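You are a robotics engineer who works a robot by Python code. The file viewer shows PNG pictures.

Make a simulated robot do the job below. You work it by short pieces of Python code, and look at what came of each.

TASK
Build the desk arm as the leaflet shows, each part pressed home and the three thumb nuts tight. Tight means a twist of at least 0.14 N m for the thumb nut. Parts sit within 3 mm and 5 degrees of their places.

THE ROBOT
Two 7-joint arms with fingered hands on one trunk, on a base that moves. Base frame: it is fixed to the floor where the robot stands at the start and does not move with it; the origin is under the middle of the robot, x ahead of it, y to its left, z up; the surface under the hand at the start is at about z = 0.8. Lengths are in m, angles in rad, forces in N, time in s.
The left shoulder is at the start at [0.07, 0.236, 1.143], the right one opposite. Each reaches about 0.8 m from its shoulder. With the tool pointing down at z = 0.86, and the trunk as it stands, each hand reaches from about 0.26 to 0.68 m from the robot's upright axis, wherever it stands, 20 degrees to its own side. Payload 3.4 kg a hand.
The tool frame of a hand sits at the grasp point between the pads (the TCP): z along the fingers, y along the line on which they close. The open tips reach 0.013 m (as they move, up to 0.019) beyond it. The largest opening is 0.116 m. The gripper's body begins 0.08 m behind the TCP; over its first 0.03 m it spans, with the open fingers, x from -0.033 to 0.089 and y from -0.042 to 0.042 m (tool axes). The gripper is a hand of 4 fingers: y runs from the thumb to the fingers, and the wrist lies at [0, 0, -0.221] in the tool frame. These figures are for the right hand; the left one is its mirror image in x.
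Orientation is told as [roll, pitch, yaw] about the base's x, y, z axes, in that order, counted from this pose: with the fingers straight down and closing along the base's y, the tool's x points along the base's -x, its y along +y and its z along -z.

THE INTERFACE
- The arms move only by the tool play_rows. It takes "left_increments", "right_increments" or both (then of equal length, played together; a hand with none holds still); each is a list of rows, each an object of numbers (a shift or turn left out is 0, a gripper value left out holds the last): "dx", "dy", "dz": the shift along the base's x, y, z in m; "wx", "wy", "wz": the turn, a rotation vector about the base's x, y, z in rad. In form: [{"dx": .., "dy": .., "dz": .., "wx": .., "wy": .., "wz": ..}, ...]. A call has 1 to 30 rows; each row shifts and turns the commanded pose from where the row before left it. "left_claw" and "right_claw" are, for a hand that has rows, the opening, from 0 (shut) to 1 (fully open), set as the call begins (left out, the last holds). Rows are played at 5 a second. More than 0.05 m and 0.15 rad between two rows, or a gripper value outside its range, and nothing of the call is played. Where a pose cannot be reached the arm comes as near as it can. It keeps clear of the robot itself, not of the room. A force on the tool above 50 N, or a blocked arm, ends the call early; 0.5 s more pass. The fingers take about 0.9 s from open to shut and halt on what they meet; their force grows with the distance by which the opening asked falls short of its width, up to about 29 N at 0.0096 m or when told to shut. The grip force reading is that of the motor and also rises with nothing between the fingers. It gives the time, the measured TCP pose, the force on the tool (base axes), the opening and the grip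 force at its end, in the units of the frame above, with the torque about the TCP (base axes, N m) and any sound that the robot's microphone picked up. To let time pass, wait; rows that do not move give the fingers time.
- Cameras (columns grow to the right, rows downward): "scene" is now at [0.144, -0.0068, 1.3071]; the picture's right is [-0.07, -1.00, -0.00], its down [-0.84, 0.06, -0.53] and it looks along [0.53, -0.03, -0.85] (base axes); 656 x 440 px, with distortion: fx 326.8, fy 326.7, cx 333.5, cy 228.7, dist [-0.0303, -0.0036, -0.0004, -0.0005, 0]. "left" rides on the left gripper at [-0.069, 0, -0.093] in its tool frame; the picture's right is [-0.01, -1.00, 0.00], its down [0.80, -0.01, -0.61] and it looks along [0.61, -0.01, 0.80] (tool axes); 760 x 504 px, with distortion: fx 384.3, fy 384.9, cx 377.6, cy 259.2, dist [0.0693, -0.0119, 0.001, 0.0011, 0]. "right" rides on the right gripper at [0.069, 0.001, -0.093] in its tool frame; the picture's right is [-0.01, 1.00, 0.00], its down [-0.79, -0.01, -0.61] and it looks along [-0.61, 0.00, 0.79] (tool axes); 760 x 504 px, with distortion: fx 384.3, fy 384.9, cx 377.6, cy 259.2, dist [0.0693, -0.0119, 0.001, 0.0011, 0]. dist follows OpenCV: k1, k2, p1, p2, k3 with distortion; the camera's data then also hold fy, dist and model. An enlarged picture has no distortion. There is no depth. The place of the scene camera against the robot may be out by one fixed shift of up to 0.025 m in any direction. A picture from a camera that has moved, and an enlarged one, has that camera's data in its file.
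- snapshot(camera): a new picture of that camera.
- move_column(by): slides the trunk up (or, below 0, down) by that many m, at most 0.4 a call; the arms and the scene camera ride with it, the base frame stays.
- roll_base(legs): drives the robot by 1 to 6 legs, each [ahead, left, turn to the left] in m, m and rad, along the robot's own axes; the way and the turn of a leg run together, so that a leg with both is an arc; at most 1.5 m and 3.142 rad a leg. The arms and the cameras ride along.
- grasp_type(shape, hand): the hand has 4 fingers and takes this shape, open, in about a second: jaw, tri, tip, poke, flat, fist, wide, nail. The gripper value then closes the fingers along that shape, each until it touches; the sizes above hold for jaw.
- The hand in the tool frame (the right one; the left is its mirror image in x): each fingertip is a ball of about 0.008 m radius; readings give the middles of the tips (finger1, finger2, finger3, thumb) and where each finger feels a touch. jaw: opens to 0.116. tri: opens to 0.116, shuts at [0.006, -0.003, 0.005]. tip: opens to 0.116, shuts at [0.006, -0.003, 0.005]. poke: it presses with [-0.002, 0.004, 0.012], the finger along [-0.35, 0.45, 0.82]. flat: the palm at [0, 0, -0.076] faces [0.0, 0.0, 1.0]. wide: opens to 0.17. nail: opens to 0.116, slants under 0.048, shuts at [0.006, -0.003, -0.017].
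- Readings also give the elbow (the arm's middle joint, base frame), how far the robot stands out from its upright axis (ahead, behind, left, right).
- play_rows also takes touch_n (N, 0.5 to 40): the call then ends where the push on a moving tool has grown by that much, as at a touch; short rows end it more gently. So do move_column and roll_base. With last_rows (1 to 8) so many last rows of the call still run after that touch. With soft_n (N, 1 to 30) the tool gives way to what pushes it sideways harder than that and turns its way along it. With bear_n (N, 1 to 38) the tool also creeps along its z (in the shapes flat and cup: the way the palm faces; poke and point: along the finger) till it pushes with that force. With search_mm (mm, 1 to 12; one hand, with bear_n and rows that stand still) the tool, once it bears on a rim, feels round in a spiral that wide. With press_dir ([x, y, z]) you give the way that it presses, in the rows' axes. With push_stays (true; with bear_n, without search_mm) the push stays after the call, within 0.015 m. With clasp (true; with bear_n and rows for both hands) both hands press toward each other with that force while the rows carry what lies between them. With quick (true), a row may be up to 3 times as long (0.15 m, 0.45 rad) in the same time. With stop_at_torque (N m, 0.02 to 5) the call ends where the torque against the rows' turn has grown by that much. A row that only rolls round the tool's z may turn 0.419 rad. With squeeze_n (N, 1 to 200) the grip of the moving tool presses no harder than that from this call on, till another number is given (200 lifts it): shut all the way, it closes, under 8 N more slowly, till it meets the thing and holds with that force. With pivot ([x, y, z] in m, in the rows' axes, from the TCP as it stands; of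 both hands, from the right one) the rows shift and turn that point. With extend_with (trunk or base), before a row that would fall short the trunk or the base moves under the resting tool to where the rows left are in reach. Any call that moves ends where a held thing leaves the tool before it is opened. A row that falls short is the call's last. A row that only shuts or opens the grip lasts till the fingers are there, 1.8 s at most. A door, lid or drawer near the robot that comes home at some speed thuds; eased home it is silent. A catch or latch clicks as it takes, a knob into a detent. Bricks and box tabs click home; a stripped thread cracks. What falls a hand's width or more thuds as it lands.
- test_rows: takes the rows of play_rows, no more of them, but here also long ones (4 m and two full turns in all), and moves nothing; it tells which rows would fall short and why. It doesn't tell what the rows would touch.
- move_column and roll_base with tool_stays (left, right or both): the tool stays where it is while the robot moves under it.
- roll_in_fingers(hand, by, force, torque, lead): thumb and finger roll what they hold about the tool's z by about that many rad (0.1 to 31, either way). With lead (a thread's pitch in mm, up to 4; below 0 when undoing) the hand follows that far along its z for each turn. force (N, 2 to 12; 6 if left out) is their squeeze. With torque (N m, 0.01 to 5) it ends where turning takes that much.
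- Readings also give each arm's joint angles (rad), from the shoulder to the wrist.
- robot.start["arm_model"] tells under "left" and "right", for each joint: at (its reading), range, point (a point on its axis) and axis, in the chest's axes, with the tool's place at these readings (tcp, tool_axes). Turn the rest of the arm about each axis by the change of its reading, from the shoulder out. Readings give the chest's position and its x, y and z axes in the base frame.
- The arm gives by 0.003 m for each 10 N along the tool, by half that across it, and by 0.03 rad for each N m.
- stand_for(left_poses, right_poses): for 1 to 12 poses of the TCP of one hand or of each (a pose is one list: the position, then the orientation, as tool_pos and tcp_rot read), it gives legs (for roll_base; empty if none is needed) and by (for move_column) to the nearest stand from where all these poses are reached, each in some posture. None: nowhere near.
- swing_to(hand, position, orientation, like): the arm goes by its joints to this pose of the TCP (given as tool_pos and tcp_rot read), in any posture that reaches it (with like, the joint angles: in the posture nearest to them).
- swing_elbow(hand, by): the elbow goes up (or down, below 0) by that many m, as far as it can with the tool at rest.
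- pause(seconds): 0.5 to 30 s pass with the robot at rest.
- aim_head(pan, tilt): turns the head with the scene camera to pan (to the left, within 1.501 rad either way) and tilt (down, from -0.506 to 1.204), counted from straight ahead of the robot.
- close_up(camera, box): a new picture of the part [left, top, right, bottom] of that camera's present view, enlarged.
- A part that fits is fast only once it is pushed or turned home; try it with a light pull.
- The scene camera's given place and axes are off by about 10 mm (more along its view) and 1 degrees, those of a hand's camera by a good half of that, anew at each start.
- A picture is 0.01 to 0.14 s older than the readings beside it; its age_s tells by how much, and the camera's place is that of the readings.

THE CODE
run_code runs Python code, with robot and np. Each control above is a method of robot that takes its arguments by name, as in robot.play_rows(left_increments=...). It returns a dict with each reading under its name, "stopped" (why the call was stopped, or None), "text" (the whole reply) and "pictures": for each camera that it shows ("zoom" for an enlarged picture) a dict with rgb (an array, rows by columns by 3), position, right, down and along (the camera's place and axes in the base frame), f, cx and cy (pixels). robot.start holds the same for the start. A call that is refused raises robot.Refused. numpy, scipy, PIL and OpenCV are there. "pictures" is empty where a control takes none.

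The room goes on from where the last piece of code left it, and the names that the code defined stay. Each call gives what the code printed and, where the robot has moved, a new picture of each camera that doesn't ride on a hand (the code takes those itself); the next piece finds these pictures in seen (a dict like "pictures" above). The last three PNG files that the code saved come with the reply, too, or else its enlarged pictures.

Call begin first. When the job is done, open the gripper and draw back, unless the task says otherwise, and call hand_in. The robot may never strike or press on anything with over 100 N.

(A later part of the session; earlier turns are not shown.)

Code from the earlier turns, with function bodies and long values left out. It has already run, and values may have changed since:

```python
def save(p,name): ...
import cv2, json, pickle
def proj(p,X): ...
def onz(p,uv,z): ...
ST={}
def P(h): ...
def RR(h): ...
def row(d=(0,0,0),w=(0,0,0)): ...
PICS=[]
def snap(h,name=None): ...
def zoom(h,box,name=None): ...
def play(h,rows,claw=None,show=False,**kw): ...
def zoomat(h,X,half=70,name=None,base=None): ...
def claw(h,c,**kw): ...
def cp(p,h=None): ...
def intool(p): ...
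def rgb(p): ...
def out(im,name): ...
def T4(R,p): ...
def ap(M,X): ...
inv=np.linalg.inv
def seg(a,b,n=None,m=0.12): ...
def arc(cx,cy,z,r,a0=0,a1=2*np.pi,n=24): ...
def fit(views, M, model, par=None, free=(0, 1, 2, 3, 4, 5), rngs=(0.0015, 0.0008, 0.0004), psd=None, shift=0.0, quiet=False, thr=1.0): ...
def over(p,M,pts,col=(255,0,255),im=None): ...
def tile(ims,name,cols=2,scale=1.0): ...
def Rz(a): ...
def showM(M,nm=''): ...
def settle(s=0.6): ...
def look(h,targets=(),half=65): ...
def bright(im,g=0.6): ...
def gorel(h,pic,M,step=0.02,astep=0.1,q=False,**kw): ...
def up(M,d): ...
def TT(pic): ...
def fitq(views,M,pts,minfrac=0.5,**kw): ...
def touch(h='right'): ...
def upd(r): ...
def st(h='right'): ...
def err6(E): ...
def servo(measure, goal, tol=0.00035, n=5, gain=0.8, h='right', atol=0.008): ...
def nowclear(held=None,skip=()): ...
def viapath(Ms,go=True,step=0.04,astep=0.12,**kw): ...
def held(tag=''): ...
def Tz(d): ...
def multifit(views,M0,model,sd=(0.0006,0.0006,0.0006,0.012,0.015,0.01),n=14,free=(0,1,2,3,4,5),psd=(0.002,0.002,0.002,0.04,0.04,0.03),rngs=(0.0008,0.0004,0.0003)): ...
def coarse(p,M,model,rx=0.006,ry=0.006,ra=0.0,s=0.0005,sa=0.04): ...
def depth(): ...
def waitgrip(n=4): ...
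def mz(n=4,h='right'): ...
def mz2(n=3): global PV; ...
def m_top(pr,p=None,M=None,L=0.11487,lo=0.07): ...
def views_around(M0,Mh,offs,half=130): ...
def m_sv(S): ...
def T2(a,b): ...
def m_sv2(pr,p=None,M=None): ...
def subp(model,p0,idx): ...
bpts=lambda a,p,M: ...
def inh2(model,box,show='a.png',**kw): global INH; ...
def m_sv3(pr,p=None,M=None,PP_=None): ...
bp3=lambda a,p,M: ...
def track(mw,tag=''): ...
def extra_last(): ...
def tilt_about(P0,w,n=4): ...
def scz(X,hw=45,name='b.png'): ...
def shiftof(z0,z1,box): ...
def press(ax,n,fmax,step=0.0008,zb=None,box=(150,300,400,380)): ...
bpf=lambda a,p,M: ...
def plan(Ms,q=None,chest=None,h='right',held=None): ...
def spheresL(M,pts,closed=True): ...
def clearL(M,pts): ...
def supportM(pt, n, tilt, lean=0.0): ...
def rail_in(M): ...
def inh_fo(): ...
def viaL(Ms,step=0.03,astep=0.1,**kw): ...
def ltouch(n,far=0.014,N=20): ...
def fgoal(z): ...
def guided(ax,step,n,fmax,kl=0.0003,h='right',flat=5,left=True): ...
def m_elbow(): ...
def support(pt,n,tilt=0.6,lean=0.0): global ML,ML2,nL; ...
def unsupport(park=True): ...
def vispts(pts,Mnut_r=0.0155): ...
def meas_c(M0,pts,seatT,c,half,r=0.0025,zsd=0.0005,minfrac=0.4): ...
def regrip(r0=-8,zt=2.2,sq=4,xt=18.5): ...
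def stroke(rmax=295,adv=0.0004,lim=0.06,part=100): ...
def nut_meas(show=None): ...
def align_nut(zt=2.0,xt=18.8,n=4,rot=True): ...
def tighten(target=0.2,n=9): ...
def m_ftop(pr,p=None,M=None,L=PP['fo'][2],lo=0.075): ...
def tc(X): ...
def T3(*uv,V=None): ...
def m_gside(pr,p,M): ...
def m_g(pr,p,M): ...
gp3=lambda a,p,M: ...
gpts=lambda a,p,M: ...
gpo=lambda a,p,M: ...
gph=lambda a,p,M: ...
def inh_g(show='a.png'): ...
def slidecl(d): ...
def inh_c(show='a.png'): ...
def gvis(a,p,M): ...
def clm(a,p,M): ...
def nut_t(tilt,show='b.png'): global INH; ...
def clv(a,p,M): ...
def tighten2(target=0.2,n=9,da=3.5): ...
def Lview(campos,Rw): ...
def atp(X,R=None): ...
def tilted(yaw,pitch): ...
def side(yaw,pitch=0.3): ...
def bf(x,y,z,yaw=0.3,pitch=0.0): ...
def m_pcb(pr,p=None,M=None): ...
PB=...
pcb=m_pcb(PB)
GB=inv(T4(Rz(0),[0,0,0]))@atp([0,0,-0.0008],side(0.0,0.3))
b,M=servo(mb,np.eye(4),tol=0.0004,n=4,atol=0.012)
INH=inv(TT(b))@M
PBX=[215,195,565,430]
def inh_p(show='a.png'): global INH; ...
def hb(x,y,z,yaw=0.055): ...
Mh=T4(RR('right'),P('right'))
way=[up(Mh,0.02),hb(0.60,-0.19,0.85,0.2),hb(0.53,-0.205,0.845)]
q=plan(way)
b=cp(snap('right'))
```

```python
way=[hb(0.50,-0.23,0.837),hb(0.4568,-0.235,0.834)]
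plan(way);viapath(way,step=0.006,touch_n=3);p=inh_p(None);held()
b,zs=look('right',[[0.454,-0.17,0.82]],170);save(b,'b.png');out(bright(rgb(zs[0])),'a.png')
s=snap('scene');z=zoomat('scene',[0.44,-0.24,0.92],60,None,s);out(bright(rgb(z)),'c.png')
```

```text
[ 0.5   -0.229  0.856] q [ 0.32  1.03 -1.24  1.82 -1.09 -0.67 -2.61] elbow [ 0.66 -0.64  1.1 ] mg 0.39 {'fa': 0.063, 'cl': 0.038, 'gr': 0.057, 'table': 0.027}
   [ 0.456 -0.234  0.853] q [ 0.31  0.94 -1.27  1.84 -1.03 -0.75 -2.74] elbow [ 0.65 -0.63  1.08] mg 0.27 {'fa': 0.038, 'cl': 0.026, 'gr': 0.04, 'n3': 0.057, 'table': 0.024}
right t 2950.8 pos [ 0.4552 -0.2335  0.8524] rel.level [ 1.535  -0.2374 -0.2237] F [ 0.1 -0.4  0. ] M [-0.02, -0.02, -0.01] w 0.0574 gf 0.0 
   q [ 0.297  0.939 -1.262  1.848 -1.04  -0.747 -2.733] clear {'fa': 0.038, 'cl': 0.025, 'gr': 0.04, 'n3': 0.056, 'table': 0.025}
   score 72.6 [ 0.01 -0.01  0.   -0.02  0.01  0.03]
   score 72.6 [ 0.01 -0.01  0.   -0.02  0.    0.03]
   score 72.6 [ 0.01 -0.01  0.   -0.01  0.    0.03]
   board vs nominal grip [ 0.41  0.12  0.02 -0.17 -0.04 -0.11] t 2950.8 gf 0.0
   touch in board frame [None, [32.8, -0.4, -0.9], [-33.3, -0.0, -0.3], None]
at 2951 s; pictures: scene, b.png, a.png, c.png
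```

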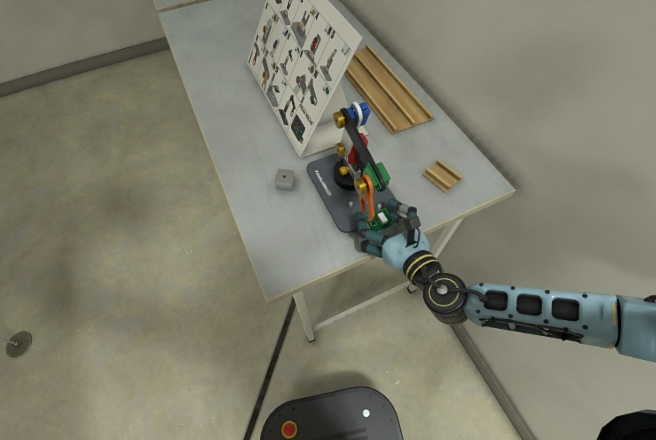

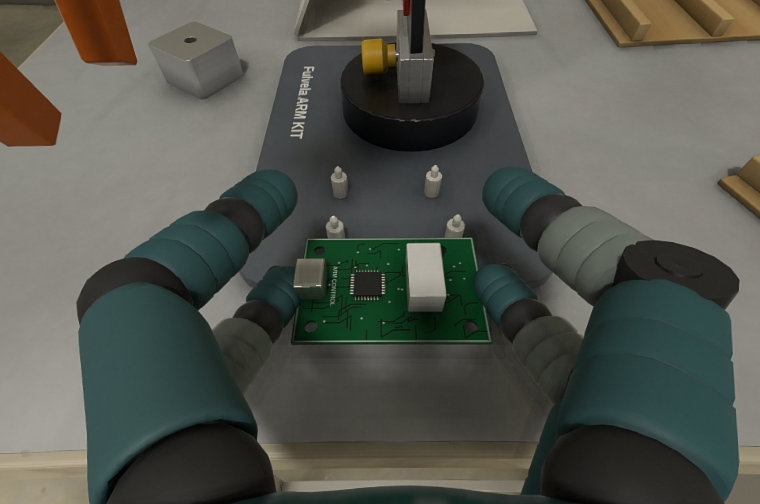

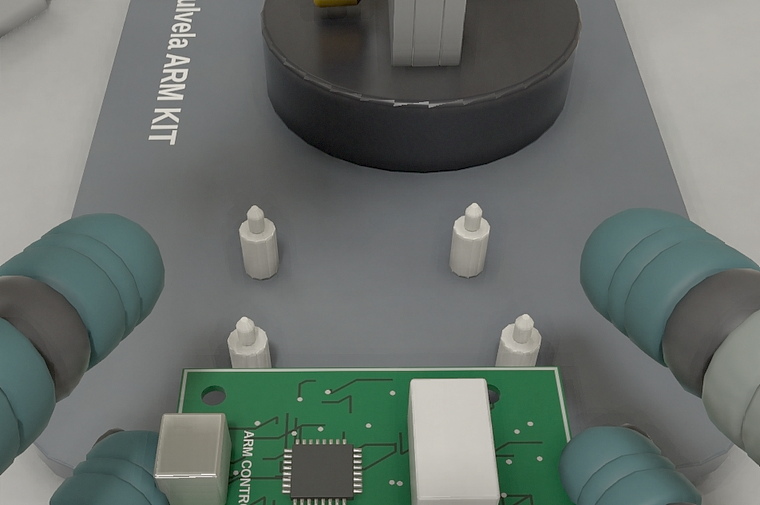

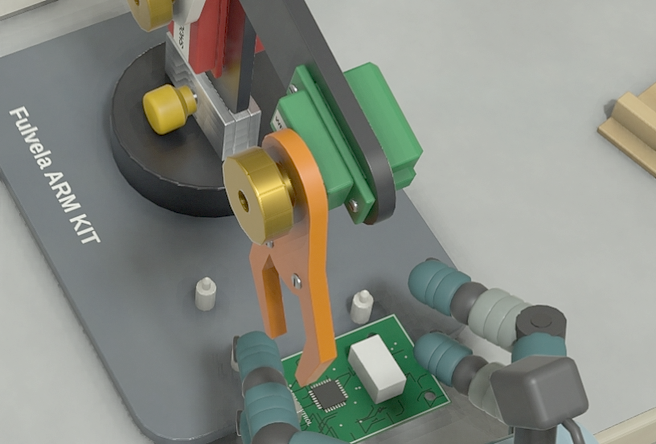

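```python
HOLES=np.array([[PB[2],PB[3]],[PB[2],-PB[3]],[PB[4],PB[3]],[PB[5],-PB[3]]])
def m_peg(pr,p,M,idx=(0,1,2,3),low=(0,2)):
    R,r,h,zt=pr;c=ap(inv(M),p['position']);o=[];zs_=-0.0016
    for i in idx:
        x,y=HOLES[i];d=c[:2]-[x,y];d/=np.linalg.norm(d);n=np.array([-d[1],d[0]]);a=np.arctan2(d[1],d[0])
        for g in(1,-1):
            q=np.array([x,y])+g*R*n;o.append(seg((*q,zs_-0.0005),(*q,zs_-(0.010 if i in low else 0.004)),5))
        o.append(arc(x,y,zs_,R,a+np.pi-1.45,a+np.pi-0.7,3));o.append(arc(x,y,zs_,R,a+np.pi+0.7,a+np.pi+1.45,3))
        if i in low: o.append(arc(x,y,zs_-h,R,a-1.1,a+1.1,6))
        for g in(1,-1): o.append(seg((x+g*r*n[0],y+g*r*n[1],zs_+zt-0.0022),(x+g*0.0002*n[0],y+g*0.0002*n[1],zs_+zt),3,0.25))
    return np.vstack(o)
z=zs[0];MP0=T4(Rz(0.055),[0.4555,-0.1808,0.8219]);PG0=np.array([0.0038,0.0018,0.012,0.0067])
M1=coarse(z,MP0,lambda a,p,M:m_peg(PG0,p,M),0.004,0.004,0.04,s=0.00025,sa=0.02)
MP,PPG=fit([z],M1,m_peg,par=PG0,free=(0,1,2,5),psd=[0.003,0.003,0.001,1,1,0.03],rngs=(0.0008,0.0004,0.0003));showM(MP,'peg seat')
out(bright(over(z,MP,m_peg(PPG,z,MP))),'a.png');print('board vs seat',err6(inv(MP)@TT(b)@INH))
zz=zoom('right',[340,10,470,96]);out(bright(rgb(zz)),'b.png')
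```

```text
fit n 100 of 100 med mm 0.021 d [ 0.0001 -0.0012  0.0007  0.0024] par mm [ 3.9031  1.9659 10.9972  6.8851]
peg seat [ 0.4546 -0.1803  0.8226] euler [0.     0.     0.0574]
board vs seat [ -3.08 -54.65   9.93   0.15   0.19  -0.08]
at 2951 s; pictures: a.png, b.png
```

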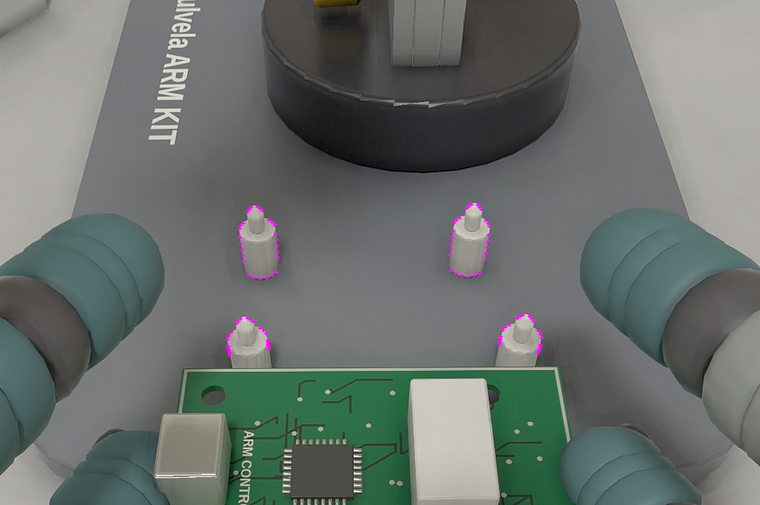

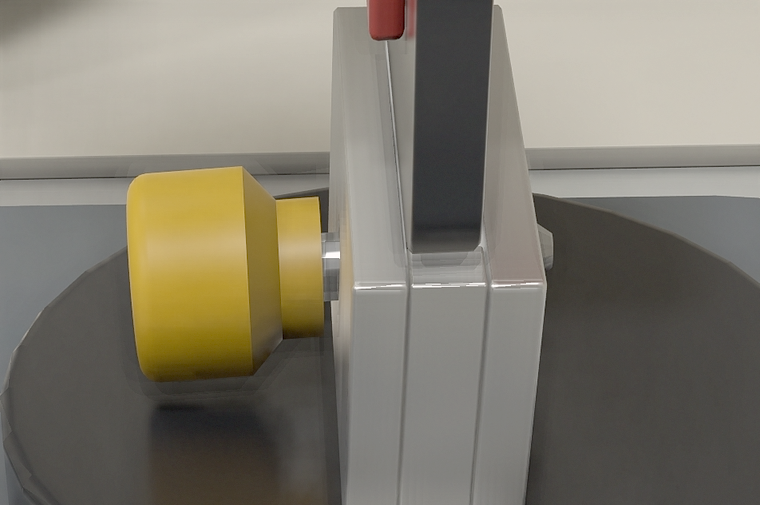

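```python
zb_=-0.0016-PPG[2]
def loc(u,zl=zb_): return ap(inv(MP),onz(z,np.array(u,float),MP[2,3]+zl))
print([(loc(u)*1000).round(1) for u in[(420,172),(290,133),(550,128),(118,20),(85,190),(630,20),(678,190)]],[(loc(u,zb_+0.02)*1000).round(1) for u in[(420,105),(290,75),(555,70)]])
def m_tt(pr,p=None,M=None):
    cx,cy,R,xf,xb=pr
    return np.vstack([arc(cx,cy,zb_,R,-np.pi/2-0.95,-np.pi/2+0.95,24),seg((xf,0.035,zb_-0.0005),(xf,0.11,zb_-0.0005),14),seg((xb,0.035,zb_-0.0005),(xb,0.11,zb_-0.0005),14)])
c0=loc((420,172));xf0=loc((100,110))[0];xb0=loc((655,110))[0]
_,PT=fit([z],MP,m_tt,par=[c0[0],c0[1]+0.04,0.04,xf0,xb0],free=(),rngs=(0.003,0.0015,0.0007,0.0004))
out(bright(over(z,MP,m_tt(PT))),'a.png')
```

```text
[array([ 10.7,  48.8, -12.6]), array([-22.6,  65.3, -12.6]), array([ 45.7,  66.1, -12.6]), array([-76.7, 121.7, -12.6]), array([-72.8,  43.3, -12.6]), array([ 76.5, 117.8, -12.6]), array([ 73.5,  40.8, -12.6])] [array([ 9.6, 47.6,  7.4]), array([-21.1,  60.4,   7.4]), array([42.7, 61. ,  7.4])]
fit n 52 of 52 med mm 0.031 d [] par mm [ 11.5825  89.6545  41.0846 -74.8856  74.1681]
at 2951 s; pictures: a.png
```

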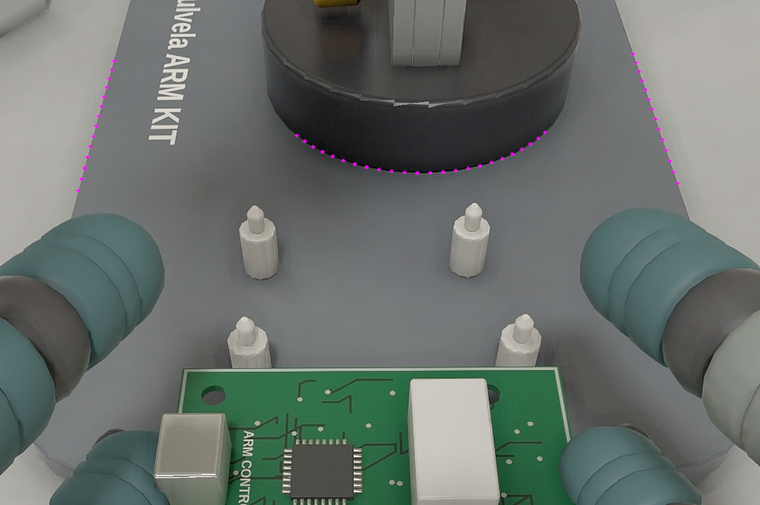

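```python
gorel('right',b,MP@T4(np.eye(3),[0,-0.022,0.0115])@inv(INH),step=0.005,touch_n=2.5,q=True)
b,zs=look('right',[ap(MP,[0,0.03,-0.005])],170);z=zs[0]
md=lambda a,p,M:np.vstack([m_peg(PPG,p,M,(0,2),()),m_tt(PT)[:24]])
M1=fitq([z],coarse(z,MP,md,0.002,0.002,0,s=0.00025),md,free=(0,1,2,5),psd=[0.003,0.003,0.0007,1,1,0.01],rngs=(0.0006,0.0003),quiet=True)
print(err6(inv(MP)@M1),'board vs seat',err6(inv(M1)@TT(b)@INH));out(bright(over(z,M1,np.vstack([md(0,z,M1),m_tt(PT)]))),'a.png');nowclear();save(b,'b.png')
```

```text
good 68 of 68
[ 0.36 -0.   -0.1   0.    0.   -0.07] board vs seat [ -0.08 -22.1   11.26  -0.24  -0.26  -0.06]
   q [ 0.365  0.88  -1.248  1.772 -0.965 -0.693 -2.789] clear {'br': 0.068, 'base': 0.063, 'up': 0.079, 'fa': 0.02, 'cl': 0.015, 'gr': 0.02, 'n3': 0.042, 'table': 0.027}
at 2954 s; pictures: scene, a.png, b.png
```

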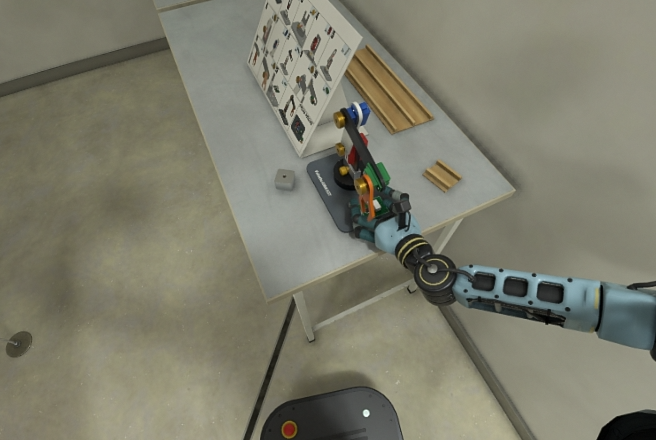

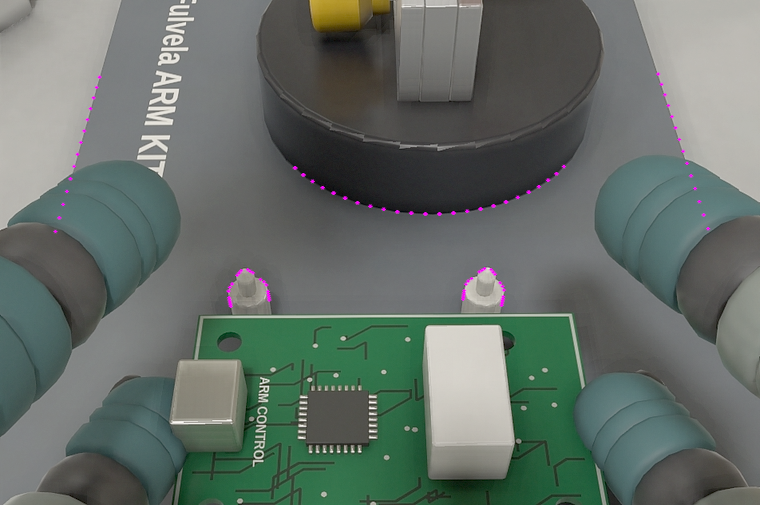

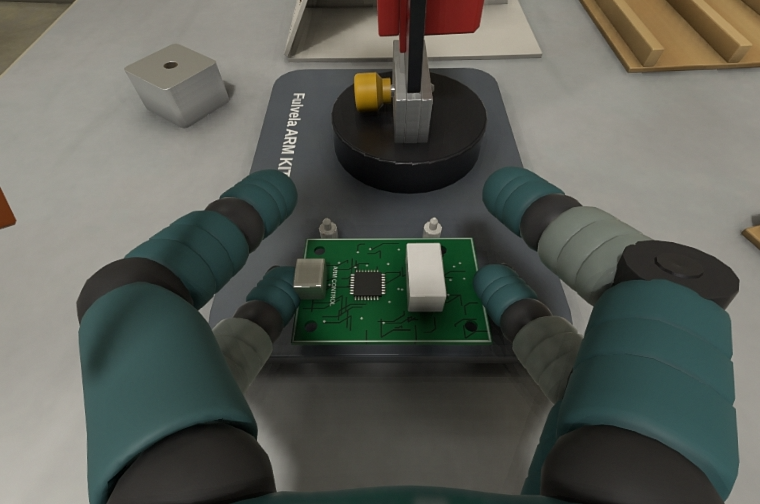

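```python
MP=M1.copy()
gorel('right',b,MP@Tz(0.0105)@inv(INH),step=0.004,touch_n=2,q=True);inh_p(None)
ttm=np.vstack([m_tt(PT)[:24],seg((PT[3],0.10,zb_-0.0005),(PT[3],0.135,zb_-0.0005),8),seg((PT[4],0.10,zb_-0.0005),(PT[4],0.135,zb_-0.0005),8)])
mp=meas_c(MP,ttm,np.eye(4),(0,0.045,-0.005),190,r=0.002,zsd=0.0003,minfrac=0.5)
b,S_=servo(mp,Tz(0.0088),tol=0.0003,n=4,gain=0.7);mp.show('a.png',pcb);nowclear()
p=zoom('right',[285,230,495,370]);out(bright(rgb(p)),'b.png')
s=snap('scene');z=zoomat('scene',[0.44,-0.22,0.89],50,None,s);out(bright(rgb(z)),'c.png')
```

```text
score 70.4 [-0.01 -0.02  0.02 -0.02 -0.03  0.  ]
   score 70.4 [-0.01 -0.01  0.02 -0.02 -0.03  0.  ]
   score 70.3 [-0.01 -0.01  0.02 -0.02 -0.03 -0.  ]
   board vs nominal grip [ 0.41  0.11  0.04 -0.19 -0.07 -0.11] t 2955.5 gf 0.0
   touch in board frame [None, [32.6, -0.2, -0.3], [-34.4, 0.2, -1.0], None]
   good 40 of 40
   err mm/deg [ 0.26 -1.54  1.76  0.4  -0.01 -0.07] F [0.7 0.2 0.2]
   good 40 of 40
   err mm/deg [ 0.57 -0.02  0.6  -0.13  0.26 -0.17] F [-0.1  0.7  0.2]
   good 40 of 40
   err mm/deg [-0.45  0.18  0.37  0.25  0.01 -0.2 ] F [-0.2  1.1 -0.4]
   good 40 of 40
   err mm/deg [-0.52  0.22  0.36  0.26  0.02 -0.17] F [-1.   0.5 -0.4]
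   good 40 of 40
   err mm/deg [ 0.33  0.2  -0.75 -0.29 -0.24  0.3 ] F [ 0.1 -1.1  0.7]
   q [ 0.407  0.827 -1.241  1.693 -0.946 -0.644 -2.796] clear {'br': 0.046, 'base': 0.041, 'up': 0.058, 'fa': 0.023, 'cl': 0.016, 'gr': 0.021, 'n3': 0.042, 'table': 0.024}
at 2961 s; pictures: scene, a.png, b.png, c.png
```

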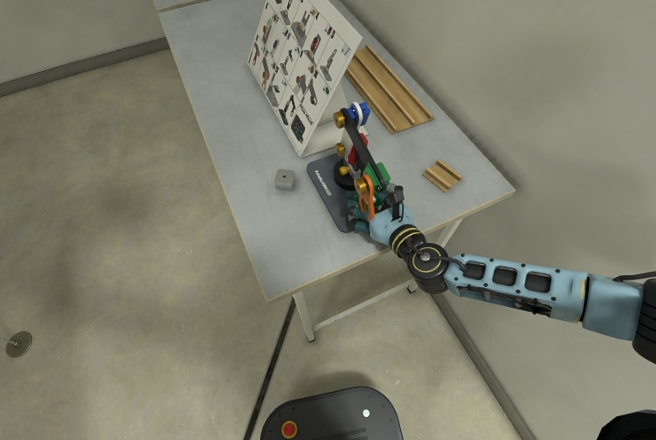

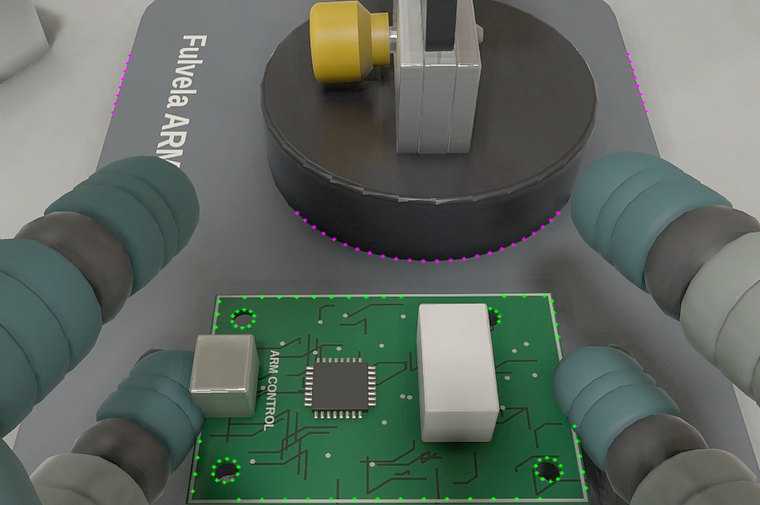

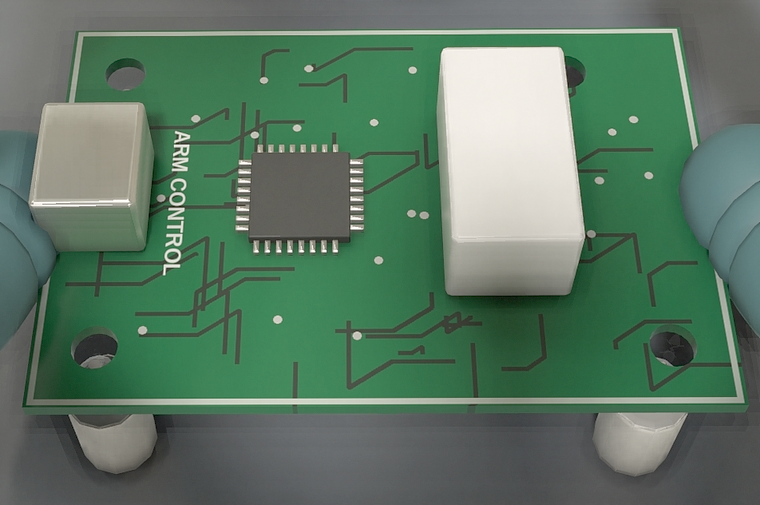

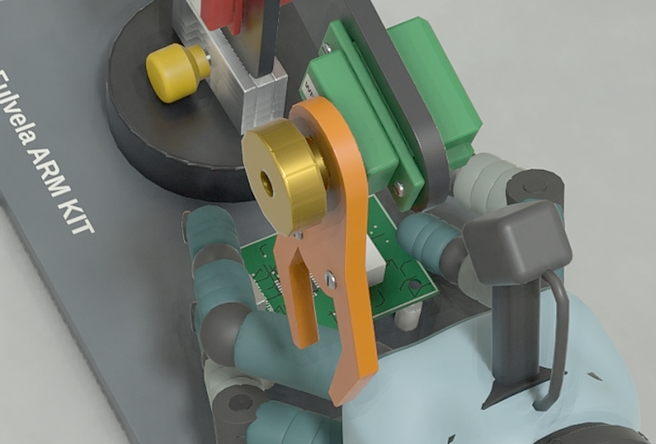

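```python
def m_low(a,p,M):
    c=ap(inv(M),p['position']);o=[]
    for i in(1,3):
        x,y=HOLES[i];d=c[:2]-[x,y];d/=np.linalg.norm(d);n=np.array([-d[1],d[0]]);an=np.arctan2(d[1],d[0])
        o.append(arc(x,y,zb_,PPG[0],an-1.4,an+1.4,12))
        for g in(1,-1):
            q=np.array([x,y])+g*PPG[0]*n;o.append(seg((*q,zb_),(*q,zb_+0.004),3))
    return np.vstack(o)
def rel_pegs(show='a.png'):
    b=cp(snap('right'));p=cp(zoom('right',[275,225,505,378]))
    Mb=TT(b)@INH;Mb=fit([p],Mb,pcb,free=(0,1,3,4,5),psd=[0.002,0.002,1,0.05,0.05,0.03],rngs=(0.0005,0.0003),quiet=True)[0]
    M=fit([p],mp.last,m_low,free=(0,1),psd=[0.002,0.002,1,1,1,1],rngs=(0.0008,0.0004),quiet=True)[0]
    e=err6(inv(M)@Mb);print('   board vs pegs',e)
    if show: out(bright(over(p,Mb,pcb,(0,255,0),over(p,M,m_low(0,p,M)))),show)
    return e
rel_pegs()
e=guided(np.array([0,0,-1.]),0.0008,5,1.5,kl=0.0002);rel_pegs('b.png');inh_p(None)
```

```text
Traceback (most recent call last):
  File "code337", line 16, in <module>
    rel_pegs()
    ~~~~~~~~^^
  File "code337", line 11, in rel_pegs
    Mb=TT(b)@INH;Mb=fit([p],Mb,pcb,free=(0,1,3,4,5),psd=[0.002,0.002,1,0.05,0.05,0.03],rngs=(0.0005,0.0003),quiet=True)[0]
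                    ~~~^^^^^^^^^^^^^^^^^^^^^^^^^^^^^^^^^^^^^^^^^^^^^^^^^^^^^^^^^^^^^^^^^^^^^^^^^^^^^^^^^^^^^^^^^^^^^^^^
  File "code21", line 49, in fit
    Mx,pr,Ms=un(x);E=[edges(p,Mi,model(pr,p,M0),rng,thr) for p,Mi in zip(views,Ms)]
                                 ~~~~~^^^^^^^^^
TypeError: 'numpy.ndarray' object is not callable
at 2961 s; pictures: 4723_zoom.png
```

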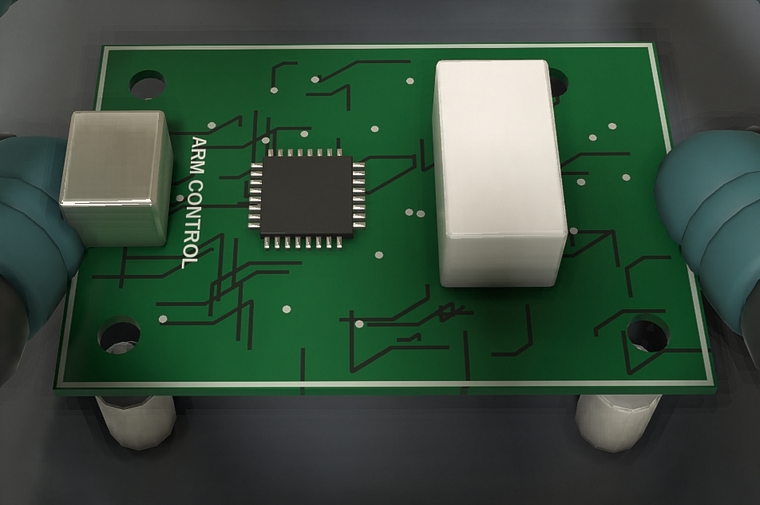

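```python
def rel_pegs(show='a.png',Mb=None):
    b=cp(snap('right'));p=cp(zoom('right',[275,225,505,378]))
    Mb=TT(b)@INH if Mb is None else Mb
    Mb=fit([p],Mb,lambda a,p,M:pcb,free=(0,1,3,4,5),psd=[0.002,0.002,1,0.05,0.05,0.03],rngs=(0.0005,0.0003),quiet=True)[0]
    M=fit([p],mp.last,m_low,free=(0,1),psd=[0.002,0.002,1,1,1,1],rngs=(0.0008,0.0004),quiet=True)[0]
    e=err6(inv(M)@Mb);print('   board vs pegs',e)
    if show: out(bright(over(p,Mb,pcb,(0,255,0),over(p,M,m_low(0,p,M)))),show)
    return e
e=rel_pegs()
```

```text
board vs pegs [ 0.38  0.5   8.05 -0.25 -0.26  0.3 ]
at 2961 s; pictures: a.png
```

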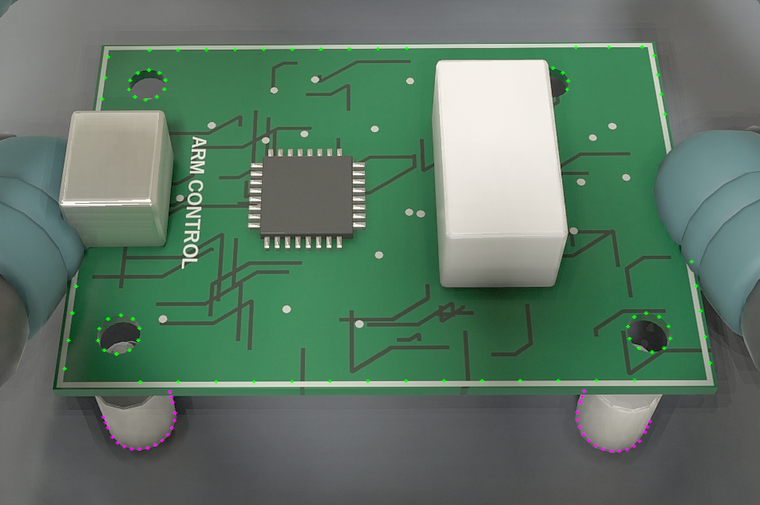

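```python
play('right',[row(MP[:3,:3]@np.array([-0.0003,-0.0004,-0.0005]))]);settle();rel_pegs(None)
DN=np.array([0,0,-1.])
for k in range(5):
    ee=guided(DN,0.0008,2,1.5,kl=0.0002);e=rel_pegs('a.png')
    if ee is not None: break
inh_p(None)
```

```text
board vs pegs [ 0.44  0.51  8.16 -0.26 -0.25  0.3 ]
   0 along 0.4 f_ax -0.3 f_tool [-0.4  0.1 -0.3] M [-0.   -0.01  0.03] L 0.2 
   1 along 1.1 f_ax 0.3 f_tool [ 0.2 -0.1 -0.3] M [-0.    0.01 -0.04] L -0.1 
   board vs pegs [-0.28  0.23  6.51 -0.24 -0.27  0.3 ]
   0 along 0.7 f_ax 0.1 f_tool [0.2 0.2 0.2] M [-0.01 -0.03  0.01] L -0.2 
   1 along 1.8 f_ax -0.6 f_tool [-0.5  0.1  0.4] M [-0.01  0.03 -0.02] L 0.1 
   board vs pegs [ 0.37  0.37  4.9  -0.34 -0.23  0.31]
   0 along 0.9 f_ax -0.4 f_tool [-0.4 -0.3 -0.1] M [-0.02 -0.02 -0.02] L -0.0 
   1 along 1.9 f_ax -0.1 f_tool [-0.1 -0.2  0.1] M [-0.01  0.02  0.03] L -0.5 
   board vs pegs [ 0.22  0.28  2.66 -0.31 -0.3   0.2 ]
   0 along 0.2 f_ax -0.2 f_tool [-0.2  0.4  0. ] M [-0.04  0.03 -0.03] L 0.1 
   1 along 1.4 f_ax 0.1 f_tool [0.2 0.2 0.2] M [-0.    0.04 -0.  ] L 0.1 
   board vs pegs [-0.12  0.23  1.74 -0.29 -0.19  0.29]
   0 along 0.5 f_ax -0.2 f_tool [-0.2 -0.2  0.1] M [-0.01 -0.02  0.01] L 0.1 
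   1 along 1.4 f_ax 0.4 f_tool [ 0.4  0.4 -0.2] M [-0.02 -0.03 -0.  ] L 0.2 
   board vs pegs [-0.36  0.07  0.46  0.09 -0.13  0.26]
   score 61.5 [ 0.02 -0.21  0.08  0.37  0.12 -0.02]
   score 61.4 [ 0.02 -0.2   0.07  0.39  0.09 -0.02]
   score 61.3 [ 0.02 -0.2   0.07  0.38  0.08 -0.02]
   board vs nominal grip [ 0.43  0.15  0.11  0.19  0.05 -0.13] t 2971.4 gf 0.1
   touch in board frame [None, [32.9, -0.5, -1.1], [-33.3, -0.6, -1.7], None]
at 2971 s; pictures: scene, a.png
```

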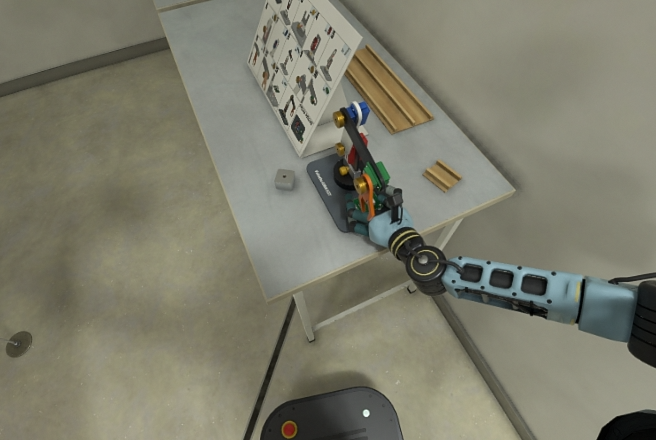

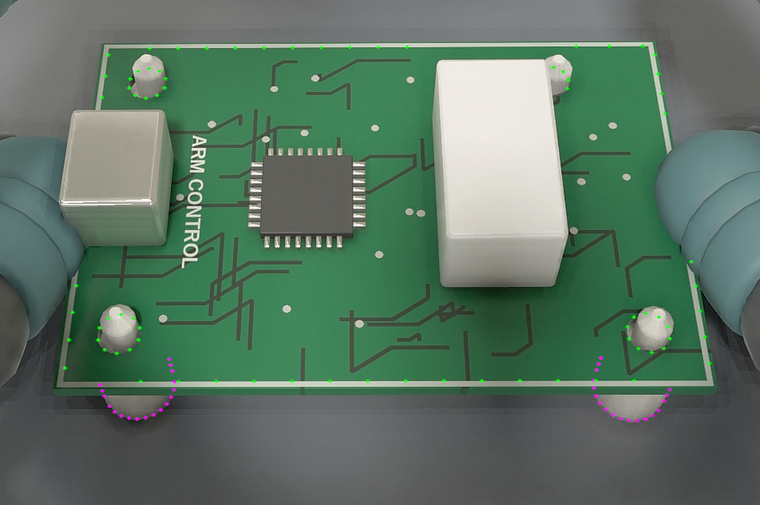

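```python
ee=guided(DN,0.0006,8,4.0,kl=0.0002);inh_p(None);e=rel_pegs('a.png')
```

```text
0 along 0.3 f_ax 1.0 f_tool [ 0.9  1.6 -0.3] M [-0.04  0.03 -0.01] L 0.1 
  > heard: snap
   1 along -0.3 f_ax 3.8 f_tool [ 3.5  0.  -1.6] M [-0.03 -0.02  0.03] L 0.2 heard: snap
   score 62.9 [ 0.32 -0.61  0.81 -0.09  0.08 -0.02]
   score 62.8 [ 0.32 -0.61  0.8  -0.06  0.06 -0.03]
   score 61.4 [ 0.06 -0.07 -0.15  0.65  0.33  0.12]
   board vs nominal grip [ 0.5   0.04  0.93  0.1   0.13 -0.14] t 2973.3 gf 0.0
   touch in board frame [None, [32.9, -0.1, -1.7], [-33.4, -0.1, -2.2], None]
   board vs pegs [-0.04 -0.02  0.96  0.12  0.04  0.27]
at 2973 s; pictures: scene, a.png
```

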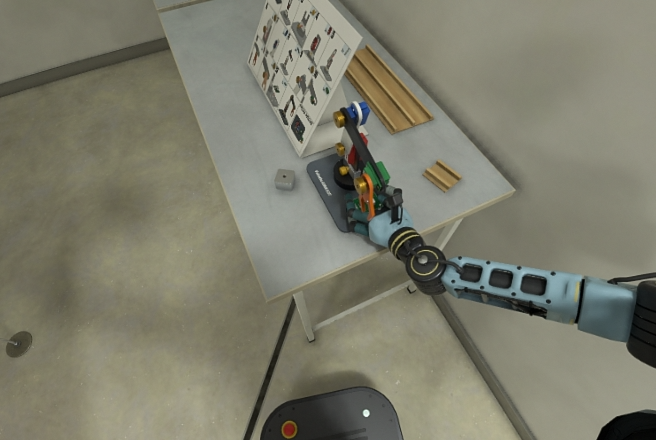

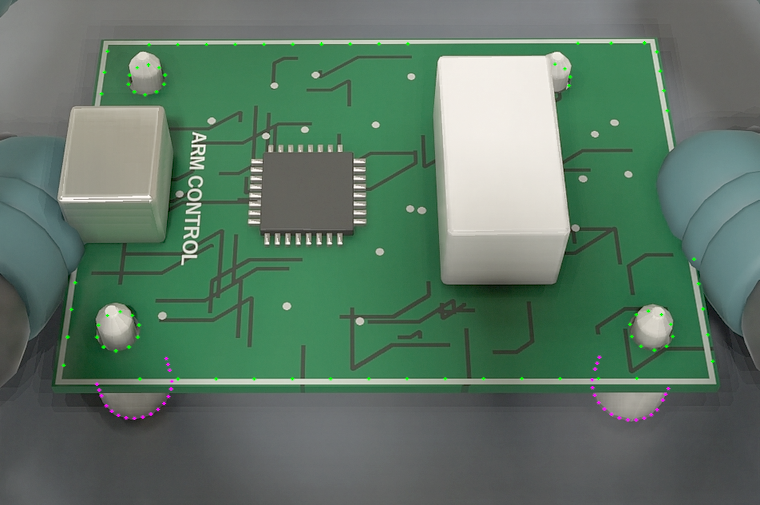

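```python
for k in range(7):
    play('right',[row((0,0,0.0006))]);settle(0.6);f=np.array(ST['right_mean force']);print(k,P('right')[2],f)
    if f[2]<-1.5: break
e=rel_pegs('a.png')
play('right',[row((0,0,-0.0006))])
claw('right',0.66);settle();touch();st()
Mh=T4(RR('right'),P('right'))
viapath([up(Mh,0.006),T4(np.eye(3),-MP[:3,1]*0.055+[0,0,0.008])@Mh],step=0.005,touch_n=3)
b,zs=look('right',[MP[:3,3]],130);out(bright(rgb(zs[0])),'b.png')
```

```text
0 0.8424 [-0.33  0.75  2.75]
1 0.8424 [0.04 0.15 3.32]
2 0.8424 [-0.76  0.66  0.59]
3 0.8426 [-0.56  1.03 -0.57]
4 0.8447 [-1.78 -0.06 -2.63]
   board vs pegs [-0.41  1.    2.9  -0.67 -0.72 -0.38]
   touch None
right t 2982.7 pos [ 0.4548 -0.1784  0.8431] rel.level [ 1.5394 -0.2361 -0.2364] F [-0.7 -0.7 -0.1] M [0.01, 0.01, 0.0] w 0.0759 gf 0.0 
right t 2986.0 pos [ 0.4583 -0.2347  0.8519] rel.level [ 1.5393 -0.2369 -0.2372] F [-0.1 -0.8  0.1] M [-0.01, -0.03, 0.03] w 0.0759 gf 0.0 
   q [ 0.295  0.951 -1.253  1.852 -1.033 -0.731 -2.742] clear {'fa': 0.039, 'cl': 0.025, 'gr': 0.04, 'n3': 0.057, 'table': 0.025}
at 2987 s; pictures: scene, a.png, b.png
```

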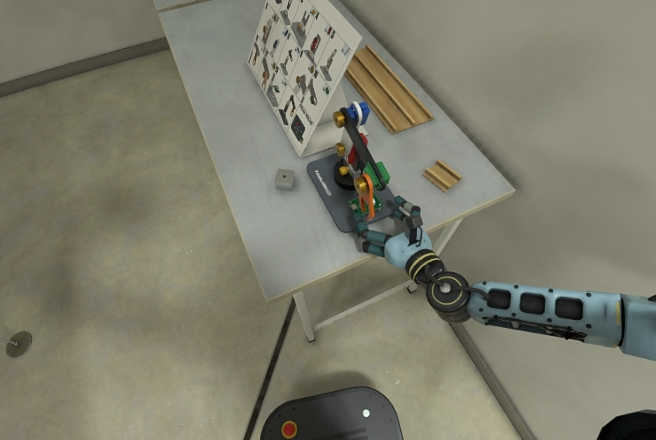

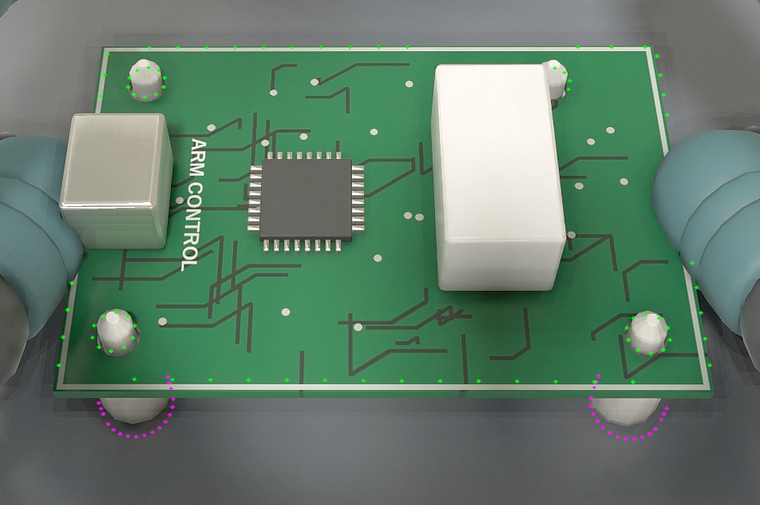

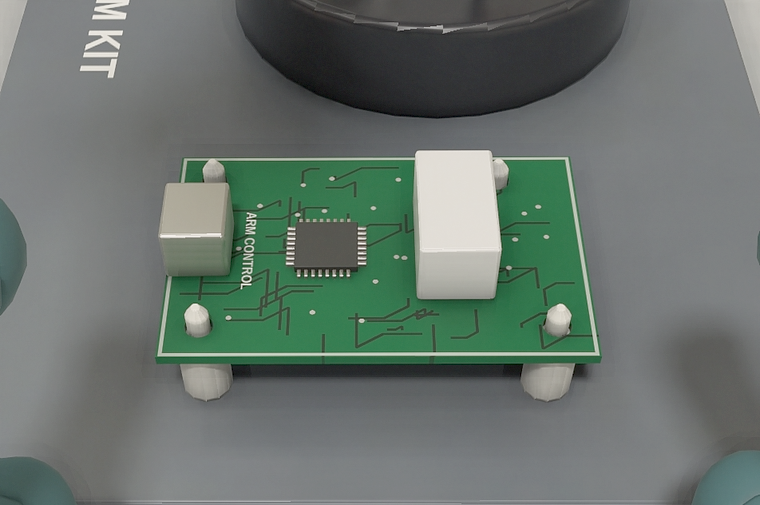

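```python
pinX=np.array([0.452,-0.0895,0.842]);c=[]
for i,p in enumerate(PICS):
    if p['cam']=='scene': continue
    d=pinX-np.array(p['position']);r=np.linalg.norm(d);u=proj(p,pinX)
    if d@np.array(p['along'])>0 and 20<u[0]<740 and 20<u[1]<484 and r<0.33 and abs(d[0])/r<0.45: c.append((i,p['cam'],round(r,3),round(d[0]/r,2),round(d[2]/r,2),u.round().tolist()))
print(len(PICS),len(c))
for x in c[::max(1,len(c)//45)]: print(x)
```

```text
472 34
(15, 'right', np.float64(0.299), np.float64(0.28), np.float64(-0.94), [456.0, 253.0])
(17, 'right', np.float64(0.314), np.float64(0.35), np.float64(-0.84), [460.0, 272.0])
(22, 'right', np.float64(0.303), np.float64(-0.05), np.float64(-0.59), [387.0, 355.0])
(55, 'right', np.float64(0.261), np.float64(0.27), np.float64(-0.76), [49.0, 143.0])
(126, 'right', np.float64(0.256), np.float64(0.05), np.float64(-0.71), [335.0, 308.0])
(248, 'right', np.float64(0.293), np.float64(0.44), np.float64(-0.88), [408.0, 437.0])
(249, 'right', np.float64(0.293), np.float64(0.43), np.float64(-0.88), [409.0, 438.0])
(250, 'right', np.float64(0.293), np.float64(0.43), np.float64(-0.88), [407.0, 440.0])
(251, 'right', np.float64(0.292), np.float64(0.42), np.float64(-0.89), [408.0, 443.0])
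(252, 'right', np.float64(0.291), np.float64(0.42), np.float64(-0.89), [409.0, 444.0])
(255, 'right', np.float64(0.304), np.float64(0.4), np.float64(-0.89), [404.0, 456.0])
(256, 'right', np.float64(0.301), np.float64(0.38), np.float64(-0.9), [405.0, 464.0])
(282, 'left', np.float64(0.292), np.float64(-0.32), np.float64(-0.94), [158.0, 148.0])
(288, 'left', np.float64(0.324), np.float64(0.07), np.float64(-0.98), [404.0, 42.0])
(373, 'left', np.float64(0.307), np.float64(-0.27), np.float64(-0.87), [70.0, 122.0])
(451, 'right', np.float64(0.233), np.float64(-0.35), np.float64(-0.5), [243.0, 97.0])
(452, 'right', np.float64(0.237), np.float64(-0.03), np.float64(-0.43), [388.0, 47.0])
(454, 'right', np.float64(0.209), np.float64(-0.04), np.float64(-0.5), [383.0, 82.0])
(455, 'right', np.float64(0.192), np.float64(-0.04), np.float64(-0.53), [381.0, 104.0])
(456, 'right', np.float64(0.19), np.float64(-0.04), np.float64(-0.54), [383.0, 106.0])
(457, 'right', np.float64(0.189), np.float64(-0.03), np.float64(-0.54), [387.0, 106.0])
(458, 'right', np.float64(0.189), np.float64(-0.03), np.float64(-0.54), [387.0, 106.0])
(459, 'right', np.float64(0.189), np.float64(-0.04), np.float64(-0.54), [384.0, 103.0])
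(461, 'right', np.float64(0.189), np.float64(-0.04), np.float64(-0.54), [384.0, 103.0])
(462, 'right', np.float64(0.189), np.float64(-0.04), np.float64(-0.54), [384.0, 103.0])
(463, 'right', np.float64(0.189), np.float64(-0.04), np.float64(-0.54), [384.0, 103.0])
(464, 'right', np.float64(0.188), np.float64(-0.04), np.float64(-0.53), [386.0, 99.0])
(465, 'right', np.float64(0.186), np.float64(-0.04), np.float64(-0.53), [386.0, 98.0])
(466, 'right', np.float64(0.186), np.float64(-0.04), np.float64(-0.52), [387.0, 90.0])
(467, 'right', np.float64(0.185), np.float64(-0.04), np.float64(-0.52), [385.0, 90.0])
(468, 'right', np.float64(0.185), np.float64(-0.04), np.float64(-0.51), [388.0, 87.0])
(469, 'right', np.float64(0.185), np.float64(-0.04), np.float64(-0.51), [385.0, 85.0])
(470, 'right', np.float64(0.184), np.float64(-0.04), np.float64(-0.51), [387.0, 89.0])
(471, 'right', np.float64(0.237), np.float64(-0.05), np.float64(-0.43), [384.0, 43.0])
at 2987 s; pictures: none, as the robot has not moved
```

```python
ims=[]
for i in (126,249,256,282,288,373,470,471):
    p=PICS[i];u,v=proj(p,pinX).round().astype(int);im=np.pad(np.array(p['rgb']),((40,40),(40,40),(0,0)));cr=im[v+40-30:v+40+30,u+40-40:u+40+40]
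    cr=cv2.resize(cr,None,fx=5,fy=5,interpolation=cv2.INTER_CUBIC);cv2.putText(cr,str(i),(5,25),0,0.8,(255,0,255),2);ims.append(cr)
tile(ims,'a.png',cols=4)
z=zoomat('right',pinX,64);out(bright(rgb(z)),'b.png')
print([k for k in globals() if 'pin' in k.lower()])
```

```text
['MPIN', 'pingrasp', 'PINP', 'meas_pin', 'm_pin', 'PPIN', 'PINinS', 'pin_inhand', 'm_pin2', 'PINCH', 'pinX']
at 2987 s; pictures: a.png, b.png
```

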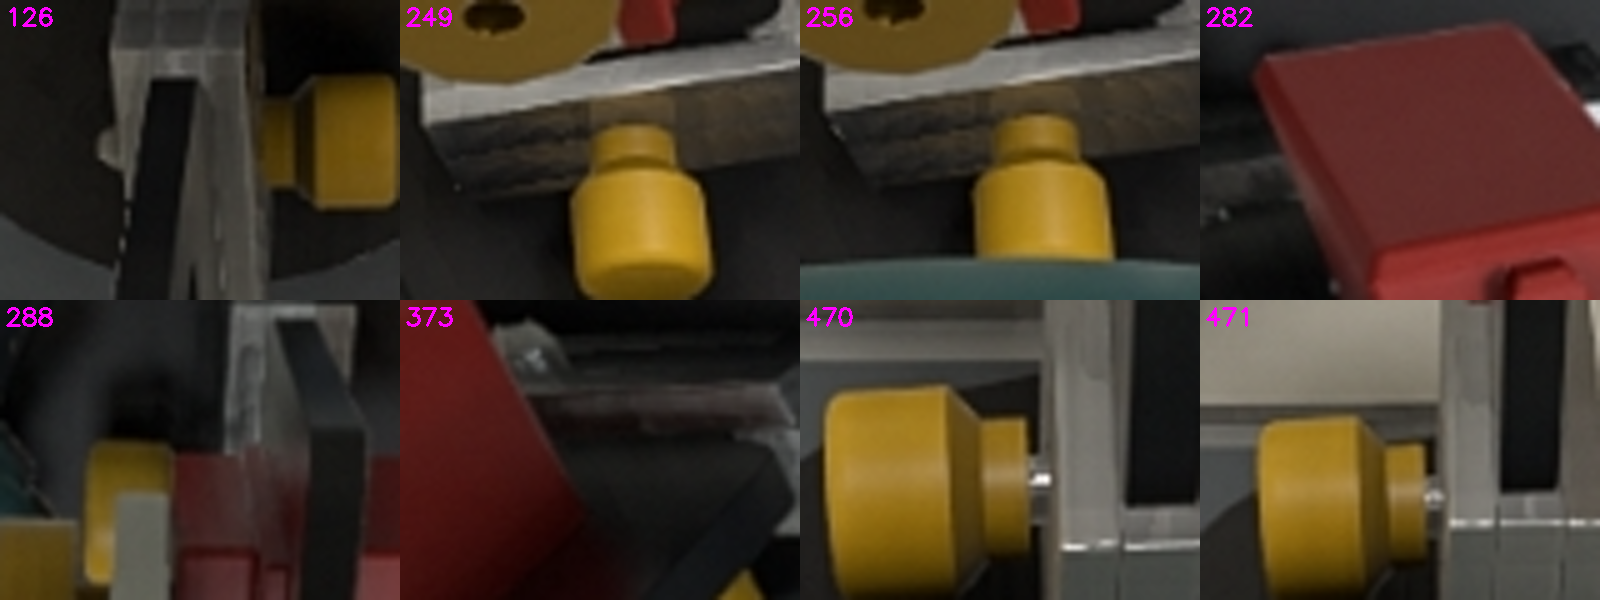

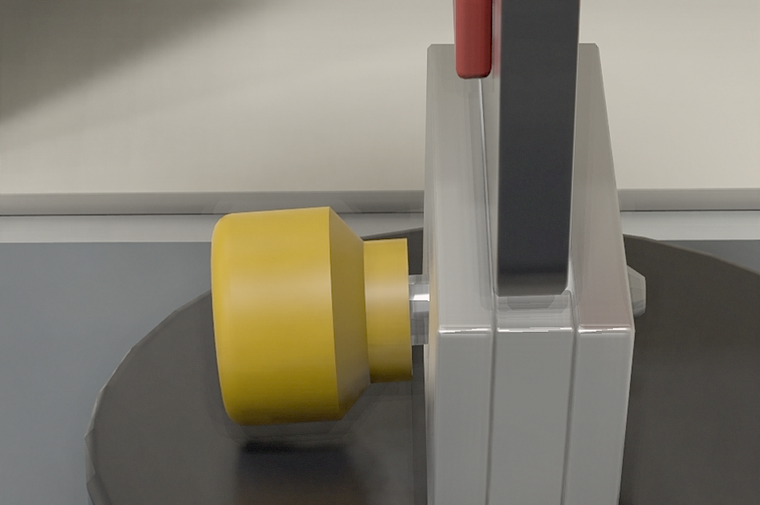

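```python
import linecache,re
ks=sorted([k for k in linecache.cache if re.fullmatch(r'code\d+',k)],key=lambda k:int(k[4:]));print(len(ks),ks[:2],ks[-2:])
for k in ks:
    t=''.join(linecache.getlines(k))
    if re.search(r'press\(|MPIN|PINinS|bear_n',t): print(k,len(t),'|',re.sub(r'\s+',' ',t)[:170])
```

```text
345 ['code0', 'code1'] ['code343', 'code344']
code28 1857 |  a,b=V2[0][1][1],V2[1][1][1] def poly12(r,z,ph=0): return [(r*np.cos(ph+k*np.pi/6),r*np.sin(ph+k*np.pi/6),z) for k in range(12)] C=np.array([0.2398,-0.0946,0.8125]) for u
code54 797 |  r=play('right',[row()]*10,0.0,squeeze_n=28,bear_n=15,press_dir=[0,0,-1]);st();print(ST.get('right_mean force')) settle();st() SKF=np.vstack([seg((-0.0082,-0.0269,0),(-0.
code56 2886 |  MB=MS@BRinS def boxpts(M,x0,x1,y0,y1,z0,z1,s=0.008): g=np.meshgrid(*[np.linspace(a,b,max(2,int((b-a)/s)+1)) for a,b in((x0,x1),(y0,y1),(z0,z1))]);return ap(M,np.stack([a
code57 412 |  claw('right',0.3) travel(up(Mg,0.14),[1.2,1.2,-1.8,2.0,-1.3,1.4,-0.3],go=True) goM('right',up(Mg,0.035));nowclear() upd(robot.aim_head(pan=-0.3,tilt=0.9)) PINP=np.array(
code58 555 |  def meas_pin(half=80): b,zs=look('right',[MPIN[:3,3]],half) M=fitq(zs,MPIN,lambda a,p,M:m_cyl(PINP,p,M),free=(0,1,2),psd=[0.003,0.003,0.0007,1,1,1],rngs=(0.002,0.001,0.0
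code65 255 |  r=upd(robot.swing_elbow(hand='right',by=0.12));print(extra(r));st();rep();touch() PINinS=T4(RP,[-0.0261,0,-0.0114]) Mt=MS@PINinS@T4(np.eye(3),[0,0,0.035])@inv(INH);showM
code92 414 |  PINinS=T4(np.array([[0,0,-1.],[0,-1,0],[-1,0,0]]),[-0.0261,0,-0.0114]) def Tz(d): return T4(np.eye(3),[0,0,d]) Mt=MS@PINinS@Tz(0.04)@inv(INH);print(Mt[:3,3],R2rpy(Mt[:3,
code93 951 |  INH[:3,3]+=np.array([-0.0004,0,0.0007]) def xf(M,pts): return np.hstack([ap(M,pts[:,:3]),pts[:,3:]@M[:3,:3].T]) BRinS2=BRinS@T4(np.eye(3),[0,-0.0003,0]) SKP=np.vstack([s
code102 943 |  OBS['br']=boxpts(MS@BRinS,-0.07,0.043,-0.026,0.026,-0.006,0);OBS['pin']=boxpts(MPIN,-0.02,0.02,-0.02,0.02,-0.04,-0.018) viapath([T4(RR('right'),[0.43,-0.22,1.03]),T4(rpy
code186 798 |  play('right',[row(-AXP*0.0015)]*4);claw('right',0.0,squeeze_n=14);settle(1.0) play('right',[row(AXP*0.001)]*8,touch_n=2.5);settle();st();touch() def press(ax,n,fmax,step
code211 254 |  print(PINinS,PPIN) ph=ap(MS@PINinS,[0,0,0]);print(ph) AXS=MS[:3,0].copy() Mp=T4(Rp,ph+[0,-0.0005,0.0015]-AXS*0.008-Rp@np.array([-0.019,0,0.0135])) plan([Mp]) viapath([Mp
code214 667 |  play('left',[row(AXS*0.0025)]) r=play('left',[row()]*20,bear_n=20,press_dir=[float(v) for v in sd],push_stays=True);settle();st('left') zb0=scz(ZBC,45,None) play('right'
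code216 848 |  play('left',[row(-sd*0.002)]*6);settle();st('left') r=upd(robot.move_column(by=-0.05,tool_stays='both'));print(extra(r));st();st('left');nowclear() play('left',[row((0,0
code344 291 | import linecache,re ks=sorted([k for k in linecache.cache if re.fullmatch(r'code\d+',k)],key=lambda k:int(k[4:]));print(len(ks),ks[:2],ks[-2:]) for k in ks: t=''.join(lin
at 2987 s; pictures: none, as the robot has not moved
```

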